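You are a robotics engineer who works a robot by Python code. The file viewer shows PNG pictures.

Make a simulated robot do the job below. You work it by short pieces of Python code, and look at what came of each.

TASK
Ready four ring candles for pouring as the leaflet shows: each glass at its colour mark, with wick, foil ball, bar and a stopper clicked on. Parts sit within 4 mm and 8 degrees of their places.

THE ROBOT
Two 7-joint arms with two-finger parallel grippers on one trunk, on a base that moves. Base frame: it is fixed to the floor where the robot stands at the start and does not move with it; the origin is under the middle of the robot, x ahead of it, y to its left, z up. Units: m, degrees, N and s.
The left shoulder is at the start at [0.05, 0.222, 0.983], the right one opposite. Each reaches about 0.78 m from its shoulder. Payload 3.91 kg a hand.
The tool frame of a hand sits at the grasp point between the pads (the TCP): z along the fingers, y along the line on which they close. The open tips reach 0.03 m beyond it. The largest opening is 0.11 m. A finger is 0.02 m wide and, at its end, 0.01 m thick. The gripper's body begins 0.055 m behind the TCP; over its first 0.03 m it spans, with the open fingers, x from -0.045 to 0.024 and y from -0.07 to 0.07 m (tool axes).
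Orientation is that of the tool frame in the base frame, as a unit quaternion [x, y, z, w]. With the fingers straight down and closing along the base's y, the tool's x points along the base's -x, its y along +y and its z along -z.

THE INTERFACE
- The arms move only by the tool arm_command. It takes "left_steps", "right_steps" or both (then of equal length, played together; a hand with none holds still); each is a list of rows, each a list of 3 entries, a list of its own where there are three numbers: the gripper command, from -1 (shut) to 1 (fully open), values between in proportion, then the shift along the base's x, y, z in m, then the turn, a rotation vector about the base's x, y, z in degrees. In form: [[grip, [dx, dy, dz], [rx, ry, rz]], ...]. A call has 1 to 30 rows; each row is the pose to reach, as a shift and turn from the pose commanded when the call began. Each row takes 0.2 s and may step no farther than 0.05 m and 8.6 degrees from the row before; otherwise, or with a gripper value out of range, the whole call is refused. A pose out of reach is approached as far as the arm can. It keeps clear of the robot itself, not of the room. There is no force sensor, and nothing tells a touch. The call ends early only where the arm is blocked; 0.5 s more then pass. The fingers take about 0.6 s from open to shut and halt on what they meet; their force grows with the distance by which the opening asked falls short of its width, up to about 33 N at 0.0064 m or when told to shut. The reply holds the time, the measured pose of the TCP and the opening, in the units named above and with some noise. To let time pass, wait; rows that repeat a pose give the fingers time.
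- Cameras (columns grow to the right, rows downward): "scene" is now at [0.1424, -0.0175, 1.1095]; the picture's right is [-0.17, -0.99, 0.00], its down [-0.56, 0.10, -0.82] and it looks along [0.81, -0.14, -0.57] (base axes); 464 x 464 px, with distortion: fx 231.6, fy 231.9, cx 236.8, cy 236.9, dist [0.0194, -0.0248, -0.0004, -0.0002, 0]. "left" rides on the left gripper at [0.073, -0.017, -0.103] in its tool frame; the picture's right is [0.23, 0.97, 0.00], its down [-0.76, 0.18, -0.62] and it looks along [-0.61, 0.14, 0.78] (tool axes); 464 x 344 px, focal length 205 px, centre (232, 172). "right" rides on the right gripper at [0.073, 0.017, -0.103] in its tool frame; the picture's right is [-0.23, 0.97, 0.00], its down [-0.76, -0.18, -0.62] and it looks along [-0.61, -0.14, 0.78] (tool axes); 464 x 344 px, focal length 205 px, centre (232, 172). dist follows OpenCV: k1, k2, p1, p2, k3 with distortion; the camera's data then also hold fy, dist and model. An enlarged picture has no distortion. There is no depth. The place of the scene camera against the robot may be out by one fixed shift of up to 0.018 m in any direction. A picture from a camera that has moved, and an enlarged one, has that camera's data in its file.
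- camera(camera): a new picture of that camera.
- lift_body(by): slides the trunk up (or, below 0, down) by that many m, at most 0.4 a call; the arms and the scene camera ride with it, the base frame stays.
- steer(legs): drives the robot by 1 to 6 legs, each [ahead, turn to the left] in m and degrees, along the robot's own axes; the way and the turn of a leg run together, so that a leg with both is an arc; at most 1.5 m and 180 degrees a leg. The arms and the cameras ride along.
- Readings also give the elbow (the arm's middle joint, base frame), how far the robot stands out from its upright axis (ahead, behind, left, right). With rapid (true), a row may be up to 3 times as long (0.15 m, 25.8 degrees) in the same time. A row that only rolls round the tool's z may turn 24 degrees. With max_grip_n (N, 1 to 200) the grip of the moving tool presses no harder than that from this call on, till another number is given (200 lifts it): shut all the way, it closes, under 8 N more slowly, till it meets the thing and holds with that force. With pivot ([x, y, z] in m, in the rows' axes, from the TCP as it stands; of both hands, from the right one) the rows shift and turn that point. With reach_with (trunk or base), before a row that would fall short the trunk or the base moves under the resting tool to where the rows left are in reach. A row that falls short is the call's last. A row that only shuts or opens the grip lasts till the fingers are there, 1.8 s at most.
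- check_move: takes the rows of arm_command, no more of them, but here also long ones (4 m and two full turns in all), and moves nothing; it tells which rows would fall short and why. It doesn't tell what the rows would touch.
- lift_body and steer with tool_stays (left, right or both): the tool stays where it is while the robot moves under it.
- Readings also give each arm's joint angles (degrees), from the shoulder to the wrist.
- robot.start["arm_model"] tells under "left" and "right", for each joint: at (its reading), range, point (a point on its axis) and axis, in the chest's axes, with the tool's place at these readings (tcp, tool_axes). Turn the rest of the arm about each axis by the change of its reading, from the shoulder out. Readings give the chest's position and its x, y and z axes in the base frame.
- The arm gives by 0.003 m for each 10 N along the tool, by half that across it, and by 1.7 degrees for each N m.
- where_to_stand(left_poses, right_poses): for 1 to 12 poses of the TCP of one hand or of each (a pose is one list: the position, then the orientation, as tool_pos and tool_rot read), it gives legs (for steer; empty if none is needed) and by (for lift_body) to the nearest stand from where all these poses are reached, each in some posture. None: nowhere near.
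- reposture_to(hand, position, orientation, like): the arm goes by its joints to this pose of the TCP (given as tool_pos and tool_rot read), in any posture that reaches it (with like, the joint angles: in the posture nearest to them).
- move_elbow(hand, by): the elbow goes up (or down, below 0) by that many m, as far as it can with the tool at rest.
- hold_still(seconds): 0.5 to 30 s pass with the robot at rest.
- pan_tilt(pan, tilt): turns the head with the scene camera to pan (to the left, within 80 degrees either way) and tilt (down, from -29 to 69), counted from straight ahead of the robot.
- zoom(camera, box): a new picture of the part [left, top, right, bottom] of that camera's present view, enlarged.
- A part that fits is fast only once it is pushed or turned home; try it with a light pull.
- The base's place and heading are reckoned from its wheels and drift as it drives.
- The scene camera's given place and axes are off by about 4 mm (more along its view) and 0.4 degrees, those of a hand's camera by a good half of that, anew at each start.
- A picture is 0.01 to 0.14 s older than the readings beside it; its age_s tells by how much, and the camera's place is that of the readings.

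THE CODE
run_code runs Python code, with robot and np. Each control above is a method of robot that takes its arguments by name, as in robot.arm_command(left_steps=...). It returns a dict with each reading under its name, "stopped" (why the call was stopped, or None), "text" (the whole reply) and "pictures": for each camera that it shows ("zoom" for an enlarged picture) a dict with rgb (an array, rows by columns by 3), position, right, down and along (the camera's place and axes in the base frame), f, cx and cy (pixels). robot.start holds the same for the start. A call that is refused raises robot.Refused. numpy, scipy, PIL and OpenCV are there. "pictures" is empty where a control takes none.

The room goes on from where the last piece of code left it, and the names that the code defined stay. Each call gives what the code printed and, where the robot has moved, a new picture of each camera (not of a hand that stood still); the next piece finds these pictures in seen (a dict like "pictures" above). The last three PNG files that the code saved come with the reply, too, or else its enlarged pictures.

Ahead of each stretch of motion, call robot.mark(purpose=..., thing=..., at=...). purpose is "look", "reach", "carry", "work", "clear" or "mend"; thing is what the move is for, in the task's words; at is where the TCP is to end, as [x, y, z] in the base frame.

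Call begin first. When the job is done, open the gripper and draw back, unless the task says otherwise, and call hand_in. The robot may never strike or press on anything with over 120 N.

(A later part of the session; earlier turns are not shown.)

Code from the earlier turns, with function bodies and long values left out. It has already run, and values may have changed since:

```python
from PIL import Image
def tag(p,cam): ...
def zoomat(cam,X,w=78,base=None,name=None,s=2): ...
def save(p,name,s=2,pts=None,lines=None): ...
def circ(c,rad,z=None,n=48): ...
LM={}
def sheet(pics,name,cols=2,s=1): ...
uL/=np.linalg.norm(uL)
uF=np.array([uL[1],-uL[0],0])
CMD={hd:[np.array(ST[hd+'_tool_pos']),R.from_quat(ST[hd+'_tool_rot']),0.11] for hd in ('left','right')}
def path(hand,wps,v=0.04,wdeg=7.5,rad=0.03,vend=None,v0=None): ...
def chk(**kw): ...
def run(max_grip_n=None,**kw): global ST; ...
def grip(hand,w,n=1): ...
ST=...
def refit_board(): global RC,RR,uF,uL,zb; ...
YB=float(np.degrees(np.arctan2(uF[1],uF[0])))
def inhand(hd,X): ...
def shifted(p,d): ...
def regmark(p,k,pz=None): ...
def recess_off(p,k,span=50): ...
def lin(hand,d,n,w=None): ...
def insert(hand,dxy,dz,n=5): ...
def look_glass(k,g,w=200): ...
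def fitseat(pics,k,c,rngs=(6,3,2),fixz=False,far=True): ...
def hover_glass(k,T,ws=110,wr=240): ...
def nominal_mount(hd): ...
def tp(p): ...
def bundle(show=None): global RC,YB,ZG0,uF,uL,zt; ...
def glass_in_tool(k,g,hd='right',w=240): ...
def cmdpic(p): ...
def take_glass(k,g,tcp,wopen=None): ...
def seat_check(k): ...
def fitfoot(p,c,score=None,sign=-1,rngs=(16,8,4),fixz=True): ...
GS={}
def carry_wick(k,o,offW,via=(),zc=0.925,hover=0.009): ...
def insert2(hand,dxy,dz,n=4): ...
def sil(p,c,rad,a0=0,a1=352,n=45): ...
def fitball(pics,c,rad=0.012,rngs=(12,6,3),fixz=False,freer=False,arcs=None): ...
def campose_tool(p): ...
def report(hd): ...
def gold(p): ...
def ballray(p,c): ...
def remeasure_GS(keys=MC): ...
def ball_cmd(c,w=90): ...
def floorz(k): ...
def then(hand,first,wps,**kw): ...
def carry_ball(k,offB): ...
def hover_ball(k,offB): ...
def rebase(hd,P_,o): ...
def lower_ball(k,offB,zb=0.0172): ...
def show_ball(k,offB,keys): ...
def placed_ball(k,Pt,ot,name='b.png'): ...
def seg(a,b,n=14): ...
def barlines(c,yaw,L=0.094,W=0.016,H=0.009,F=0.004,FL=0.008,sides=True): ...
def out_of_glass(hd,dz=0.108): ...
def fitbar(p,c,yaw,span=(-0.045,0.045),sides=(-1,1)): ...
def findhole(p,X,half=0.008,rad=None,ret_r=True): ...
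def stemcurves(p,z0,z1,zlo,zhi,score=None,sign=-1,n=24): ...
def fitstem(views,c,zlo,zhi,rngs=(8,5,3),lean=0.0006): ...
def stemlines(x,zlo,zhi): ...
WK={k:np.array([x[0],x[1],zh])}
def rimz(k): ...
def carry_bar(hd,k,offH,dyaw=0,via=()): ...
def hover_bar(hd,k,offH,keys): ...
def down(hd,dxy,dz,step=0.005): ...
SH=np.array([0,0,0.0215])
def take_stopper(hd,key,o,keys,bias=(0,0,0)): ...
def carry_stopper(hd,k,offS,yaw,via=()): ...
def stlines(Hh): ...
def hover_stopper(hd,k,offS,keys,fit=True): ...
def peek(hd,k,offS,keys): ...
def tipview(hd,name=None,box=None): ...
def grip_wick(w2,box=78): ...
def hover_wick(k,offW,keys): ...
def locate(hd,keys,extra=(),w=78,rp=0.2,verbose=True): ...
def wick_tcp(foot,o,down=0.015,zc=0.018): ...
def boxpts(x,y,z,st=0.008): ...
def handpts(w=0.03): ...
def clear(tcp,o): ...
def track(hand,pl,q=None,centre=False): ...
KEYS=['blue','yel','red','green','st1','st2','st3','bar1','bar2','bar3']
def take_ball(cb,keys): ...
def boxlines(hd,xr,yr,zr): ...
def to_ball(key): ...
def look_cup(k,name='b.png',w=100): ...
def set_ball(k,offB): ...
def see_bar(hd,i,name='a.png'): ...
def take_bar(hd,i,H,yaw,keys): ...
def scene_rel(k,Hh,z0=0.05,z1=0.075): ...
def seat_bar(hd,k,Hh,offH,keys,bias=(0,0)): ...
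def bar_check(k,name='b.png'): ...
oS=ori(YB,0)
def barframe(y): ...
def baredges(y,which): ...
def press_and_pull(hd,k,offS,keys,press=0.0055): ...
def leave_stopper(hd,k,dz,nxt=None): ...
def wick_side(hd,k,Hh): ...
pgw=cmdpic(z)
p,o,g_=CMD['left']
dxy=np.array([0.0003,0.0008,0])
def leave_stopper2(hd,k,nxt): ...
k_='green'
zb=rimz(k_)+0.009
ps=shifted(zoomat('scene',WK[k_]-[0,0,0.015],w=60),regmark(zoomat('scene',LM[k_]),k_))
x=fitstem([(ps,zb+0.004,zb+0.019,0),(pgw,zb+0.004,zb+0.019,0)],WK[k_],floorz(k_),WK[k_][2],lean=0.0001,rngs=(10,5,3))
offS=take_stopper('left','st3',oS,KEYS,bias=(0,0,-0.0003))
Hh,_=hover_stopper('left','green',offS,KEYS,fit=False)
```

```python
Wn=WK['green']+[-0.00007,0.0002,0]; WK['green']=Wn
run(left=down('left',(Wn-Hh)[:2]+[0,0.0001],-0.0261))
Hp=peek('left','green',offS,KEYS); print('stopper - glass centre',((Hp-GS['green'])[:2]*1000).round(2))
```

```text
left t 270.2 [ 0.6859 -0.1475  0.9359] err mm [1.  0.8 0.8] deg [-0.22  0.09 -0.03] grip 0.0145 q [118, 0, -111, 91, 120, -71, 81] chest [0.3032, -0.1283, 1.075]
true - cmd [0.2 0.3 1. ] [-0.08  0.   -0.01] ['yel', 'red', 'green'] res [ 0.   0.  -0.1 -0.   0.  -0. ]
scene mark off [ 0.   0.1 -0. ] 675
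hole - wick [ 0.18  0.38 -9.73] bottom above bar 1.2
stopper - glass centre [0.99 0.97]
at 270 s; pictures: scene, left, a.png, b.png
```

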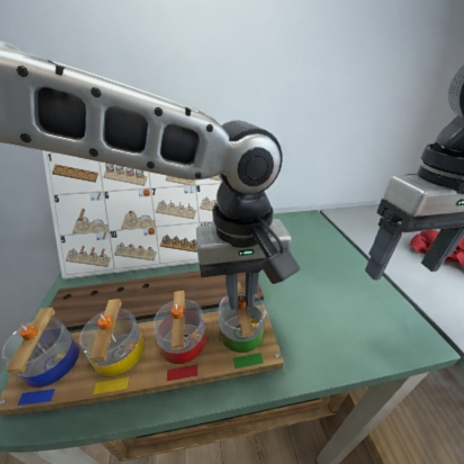

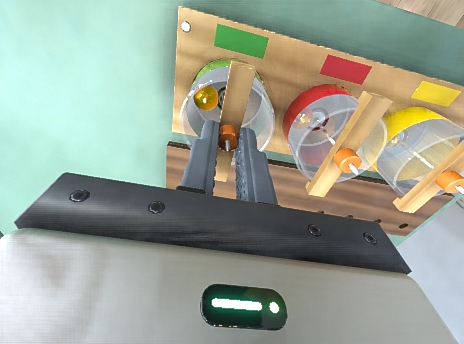

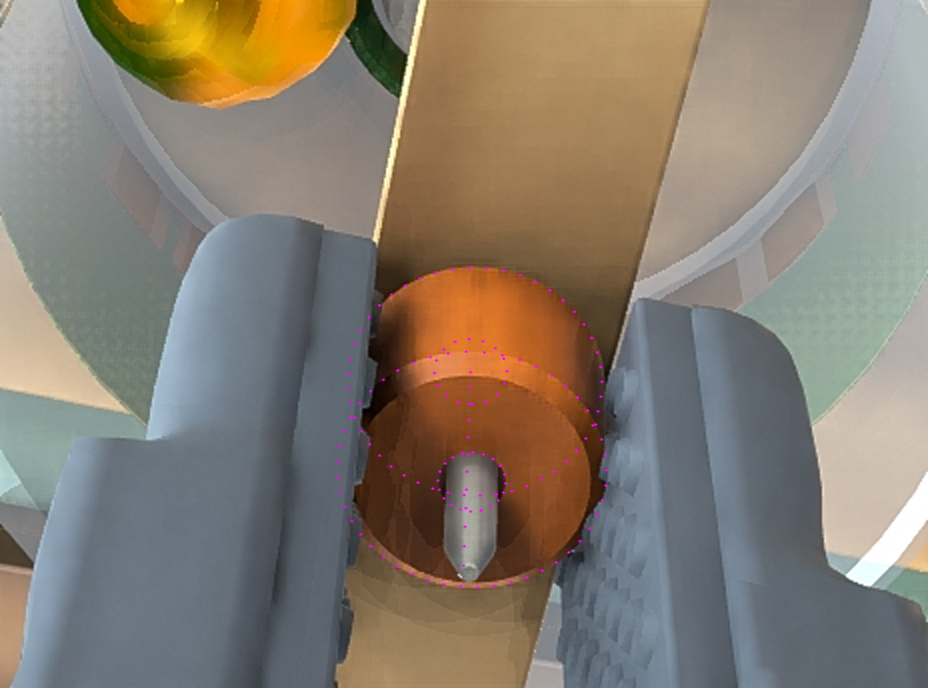

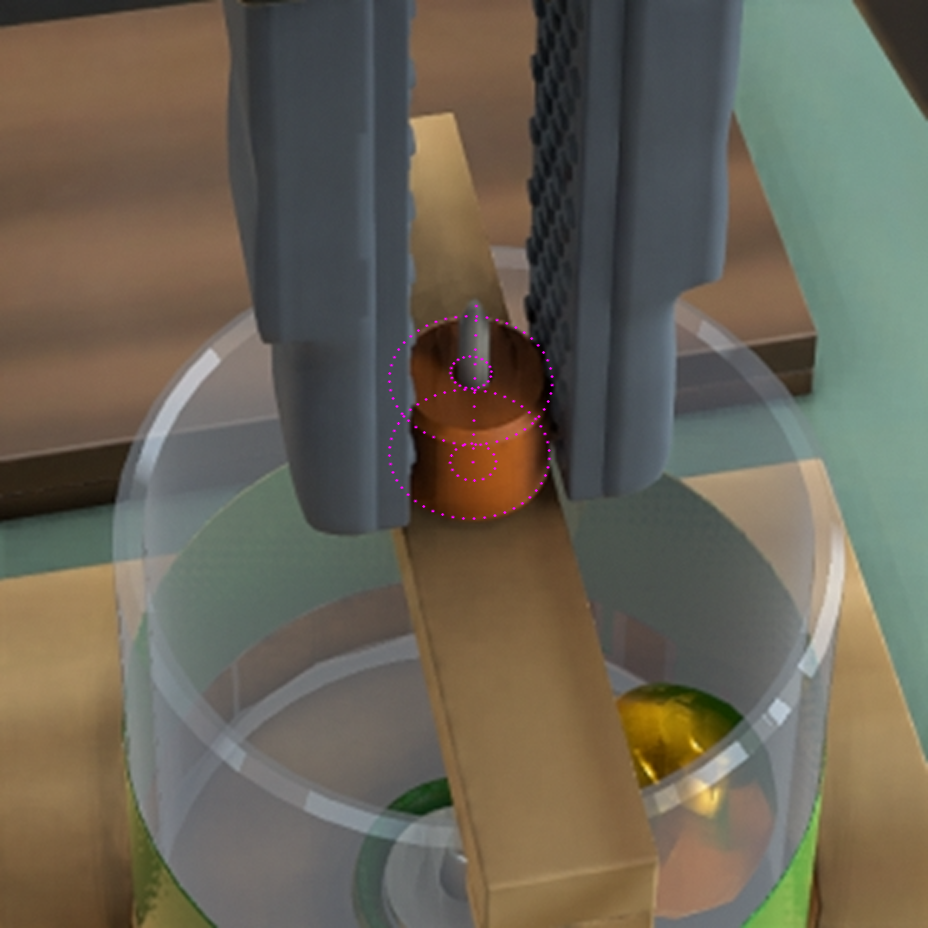

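```python
z1,z2=press_and_pull('left','green',offS,KEYS,press=0.0062)
```

```text
left t 271.0 [ 0.6856 -0.1481  0.9361] err mm [0.7 0.2 7.2] deg [-0.22 -0.02  0.08] grip 0.0145 q [118, 0, -111, 91, 120, -71, 81] chest [0.3045, -0.1284, 1.0744]
true - cmd [ 0.5 -0.3  5.7] [0.   0.01 0.06] ['yel', 'red', 'green'] res [ 0.1  0.   0.   0.  -0.1 -0. ]
left t 272.1 [ 0.6842 -0.1477  0.9385] err mm [-0.7  0.6  0.4] deg [-0.1  -0.02 -0.03] grip 0.0145 q [119, 0, -111, 91, 121, -71, 81] chest [0.3039, -0.1283, 1.0751]
true - cmd [0.1 0.7 0.6] [ 0.02 -0.05 -0.04] ['yel', 'red', 'green'] res [ 0.1  0.  -0.1 -0.   0.  -0. ]
stopper bottom over model bar: pressed -0.37 pulled 3.72
at 272 s; pictures: scene, a.png, b.png
```

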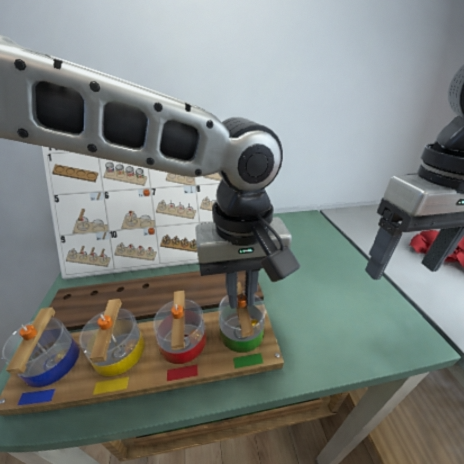

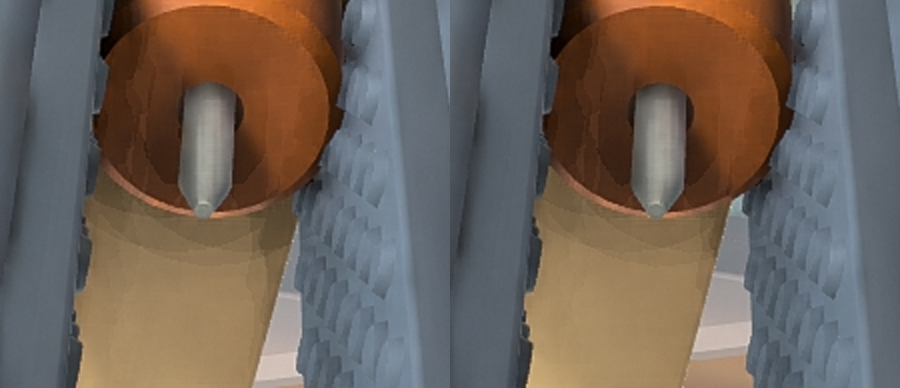

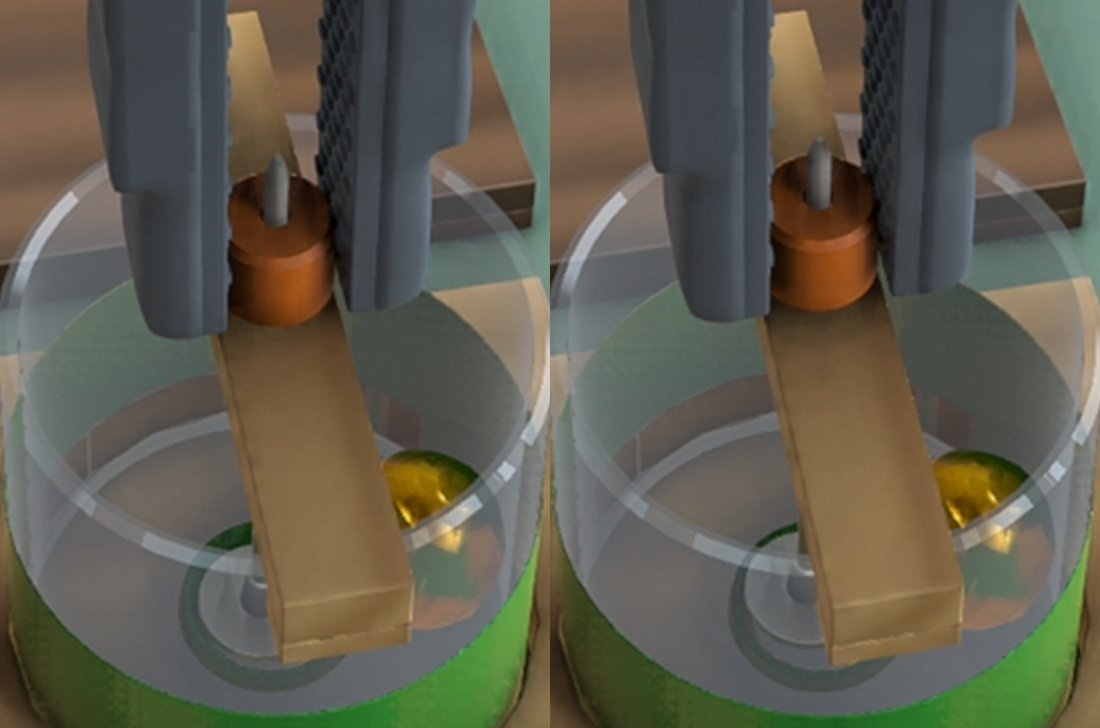

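```python
p,o,g_=CMD['left']; dxy=np.array([-0.0004,-0.0008,0])
run(left=[(p+dxy+[0,0,-0.0005],o,g_),(p+dxy+[0,0,-0.002],o,g_),(p+dxy+[0,0,-0.0035],o,g_)])
Hp=peek('left','green',offS,KEYS); print('stopper - glass centre',((Hp-GS['green'])[:2]*1000).round(2))
```

```text
left t 272.9 [ 0.6845 -0.1489  0.9353] err mm [-0.   0.2  0.7] deg [-0.11  0.1   0.08] grip 0.0145 q [119, 0, -112, 91, 121, -70, 81] chest [0.3039, -0.1283, 1.0752]
true - cmd [0.1 0.7 0.8] [0.   0.03 0.01] ['yel', 'red', 'green'] res [ 0.   0.  -0.1  0.   0.   0. ]
scene mark off [ 0.   0.1 -0. ] 675
hole - wick [ -0.31   0.05 -10.41] bottom above bar 0.5
stopper - glass centre [0.5  0.64]
at 273 s; pictures: scene, left, a.png, b.png
```

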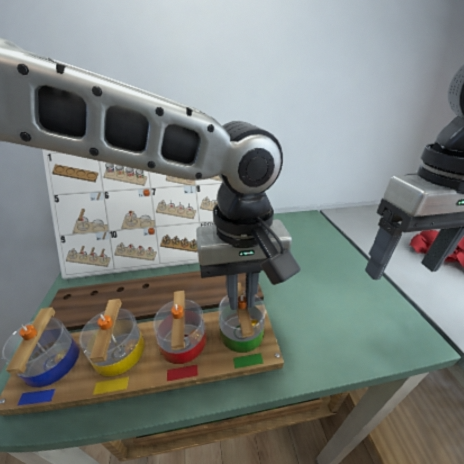

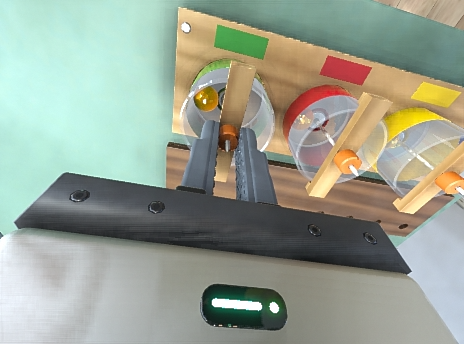

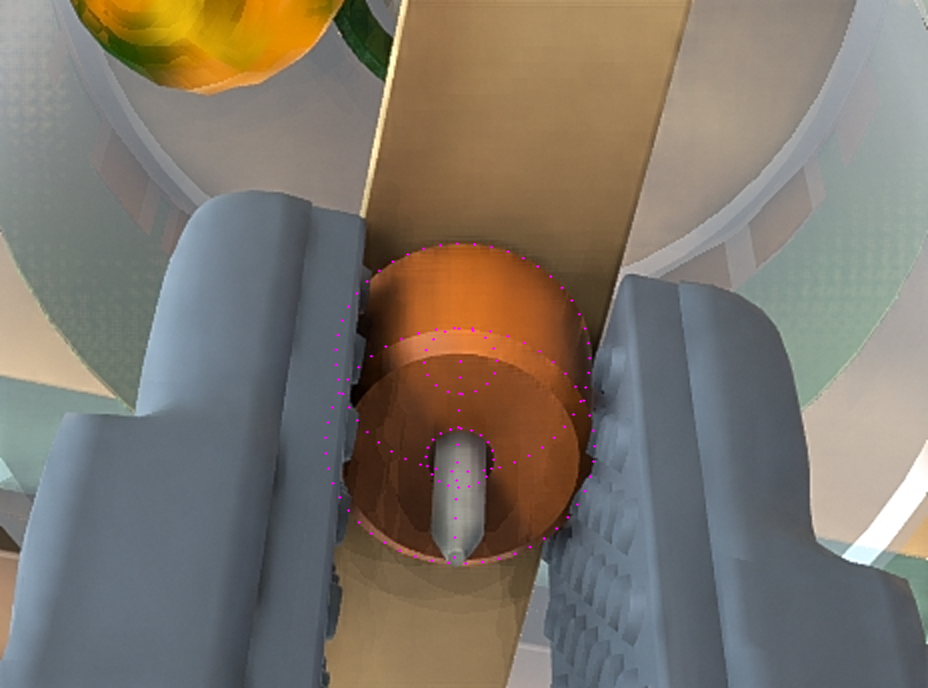

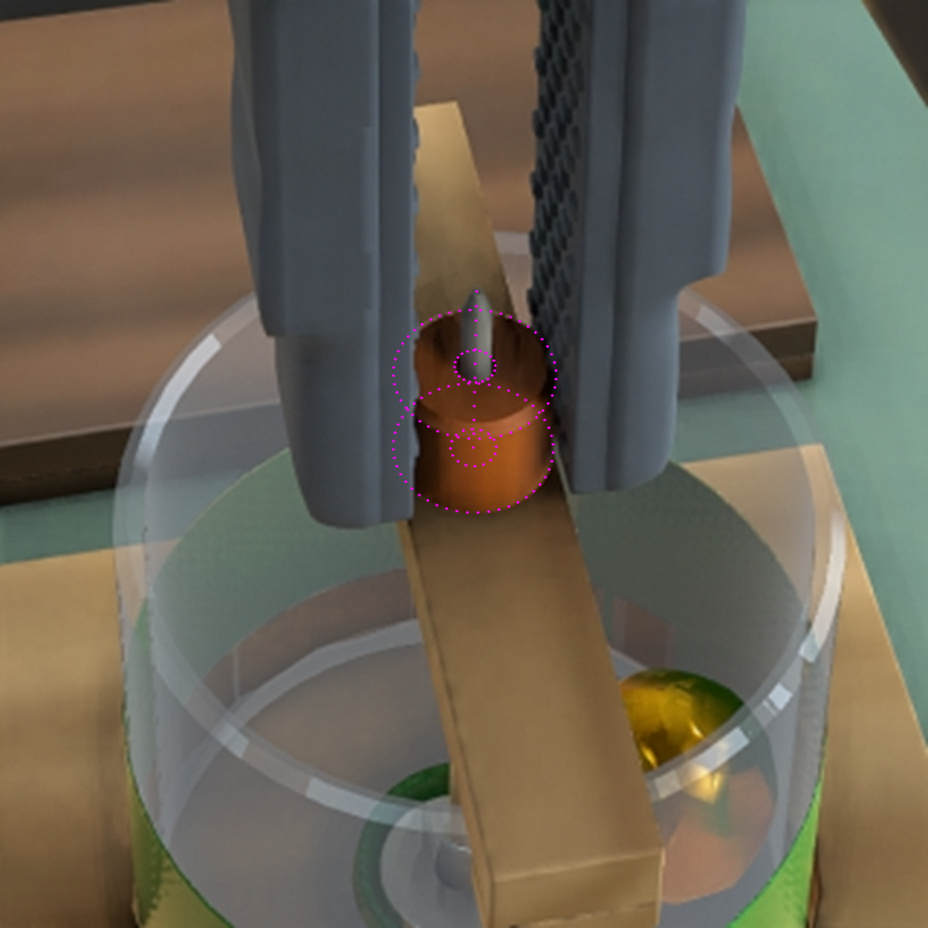

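```python
restL=np.array([0.70,0.25,1.03])
robot.mark(purpose='clear',thing='stopper',at=list(map(float,restL)))
run(left=grip('left',0.028,3))
c=CMD['left'][0]
pl=path('left',[((c[0],c[1],1.005),None),(restL,None,0.08)],v=0.04,v0=0.006,vend=0.01,rad=0.02)
chk(left=pl); run(left=pl)
ims=[]
for k_ in ['blue','yel','red','green']:
    Hs=np.r_[GS[k_][:2],rimz(k_)+0.009]; Bn=np.r_[GS[k_][:2],floorz(k_)+0.012]-uL*0.0215
    psz=shifted(zoomat('scene',Hs-[0,0,.028],w=110),regmark(zoomat('scene',LM[k_]),k_))
    ims.append(save(psz,None,2,lines=barlines(Hs,YB,H=0.008,F=0.003,FL=0.009,sides=False)+[sil(psz,Bn,0.0118)[0],circ(Hs,0.008,Hs[2]+0.011,24)]))
sheet(ims,'a.png',2)
z=tag(robot.zoom(camera='scene',box=[0,120,300,420])['pictures']['zoom'],'scene'); save(z,'b.png',2)
```

```text
left t 273.8 [ 0.6847 -0.1484  0.9355] err mm [0.2 0.7 0.9] deg [-0.11  0.1  -0.03] grip 0.0282 q [119, 0, -112, 91, 120, -70, 81] chest [0.304, -0.1283, 1.0752]
every row is in reach
left t 277.5 [0.7006 0.2501 1.0306] err mm [0.6 0.1 0.6] deg [-0.22  0.09  0.2 ] grip 0.08 q [131, 57, -119, 94, 112, -96, 33] chest [0.304, -0.1283, 1.0748]
scene mark off [-0.   0.2  0. ] 683
scene mark off [-0.   0.2  0. ] 697
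scene mark off [-0.   0.1  0. ] 702
scene mark off [-0.   0.1 -0. ] 678
at 278 s; pictures: scene, left, a.png, b.png
```

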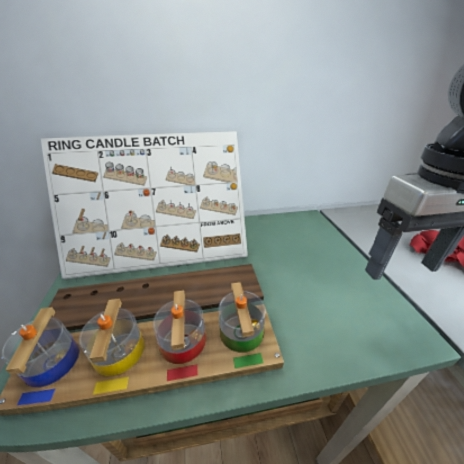

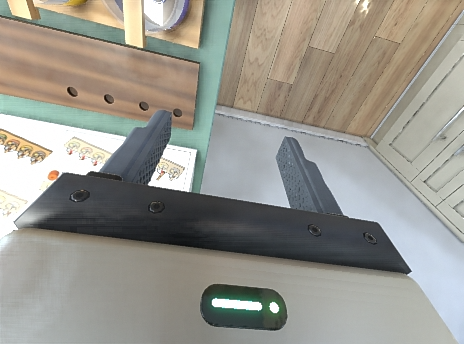

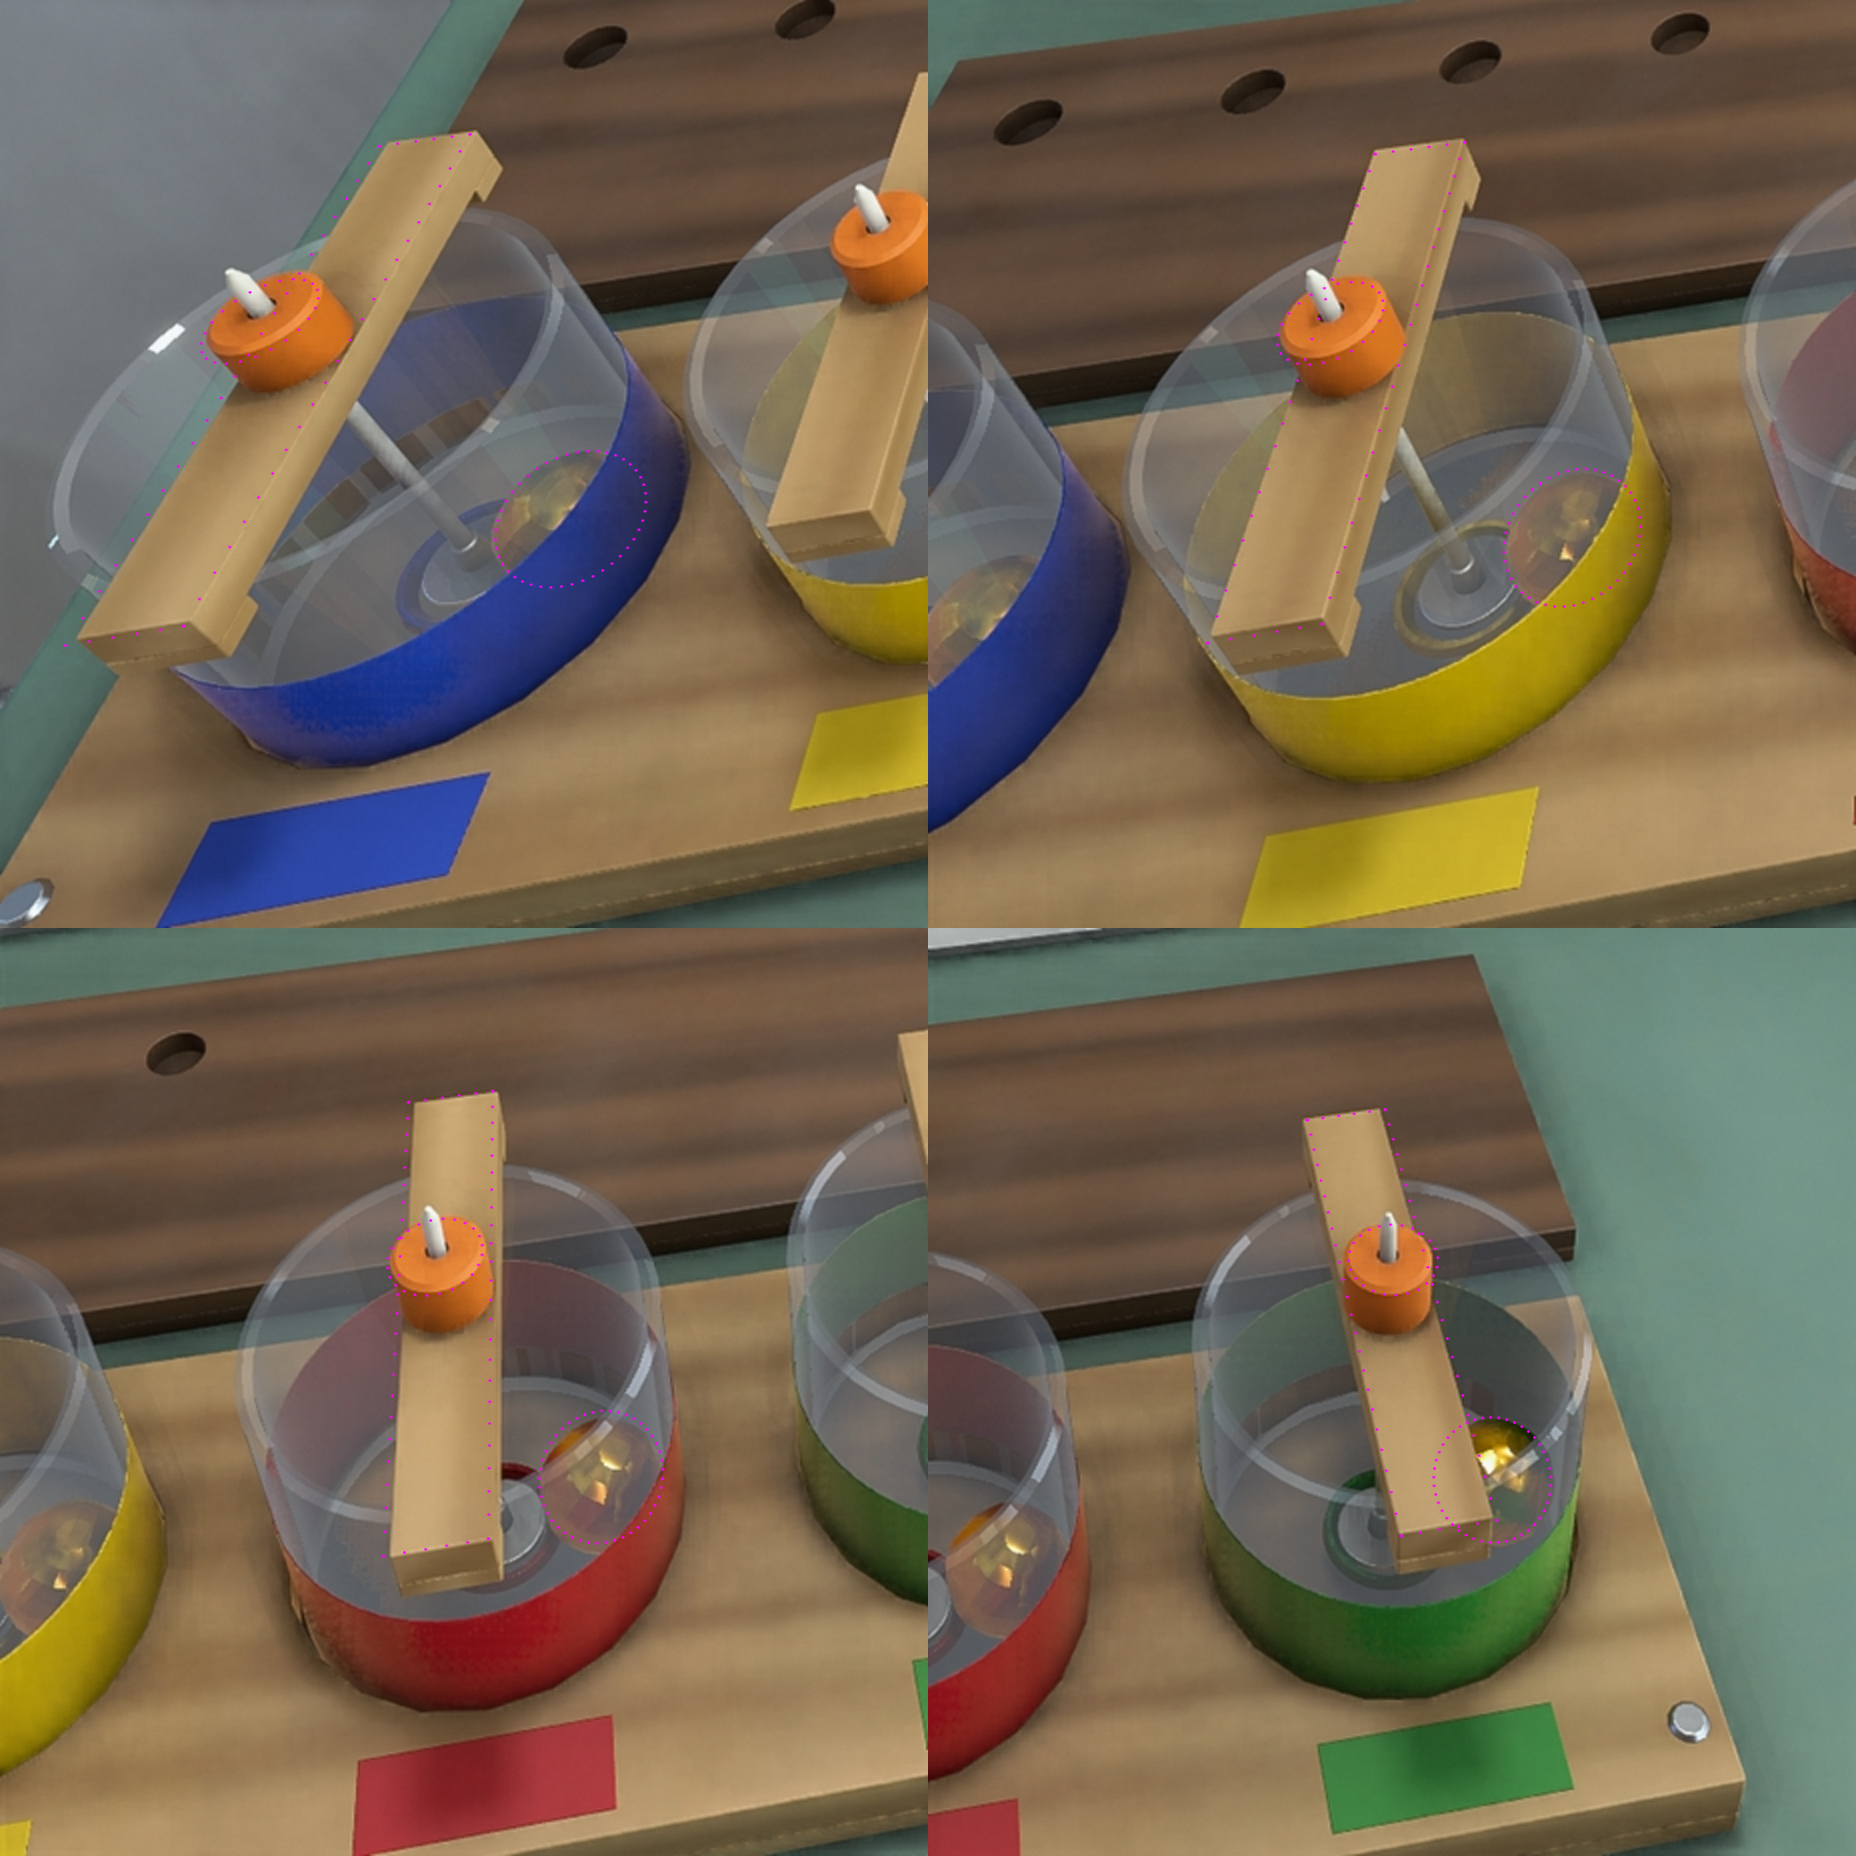

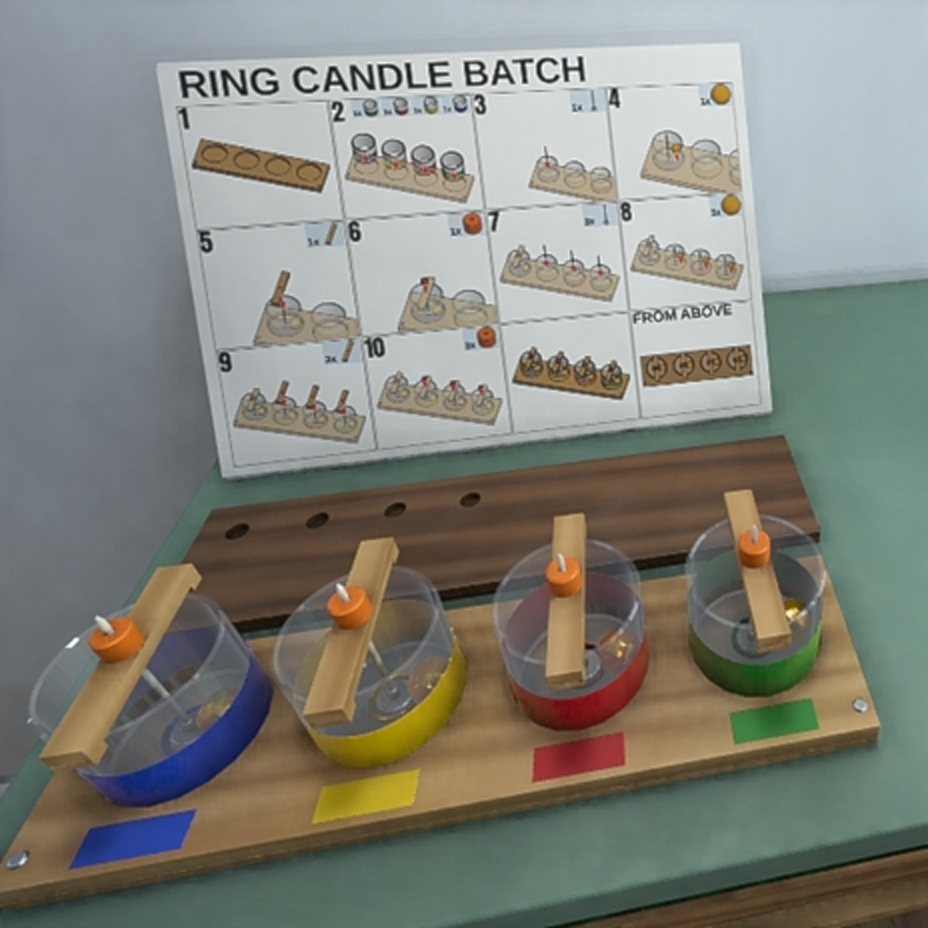

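Request:
hand_in()

```text
Handed in.
```

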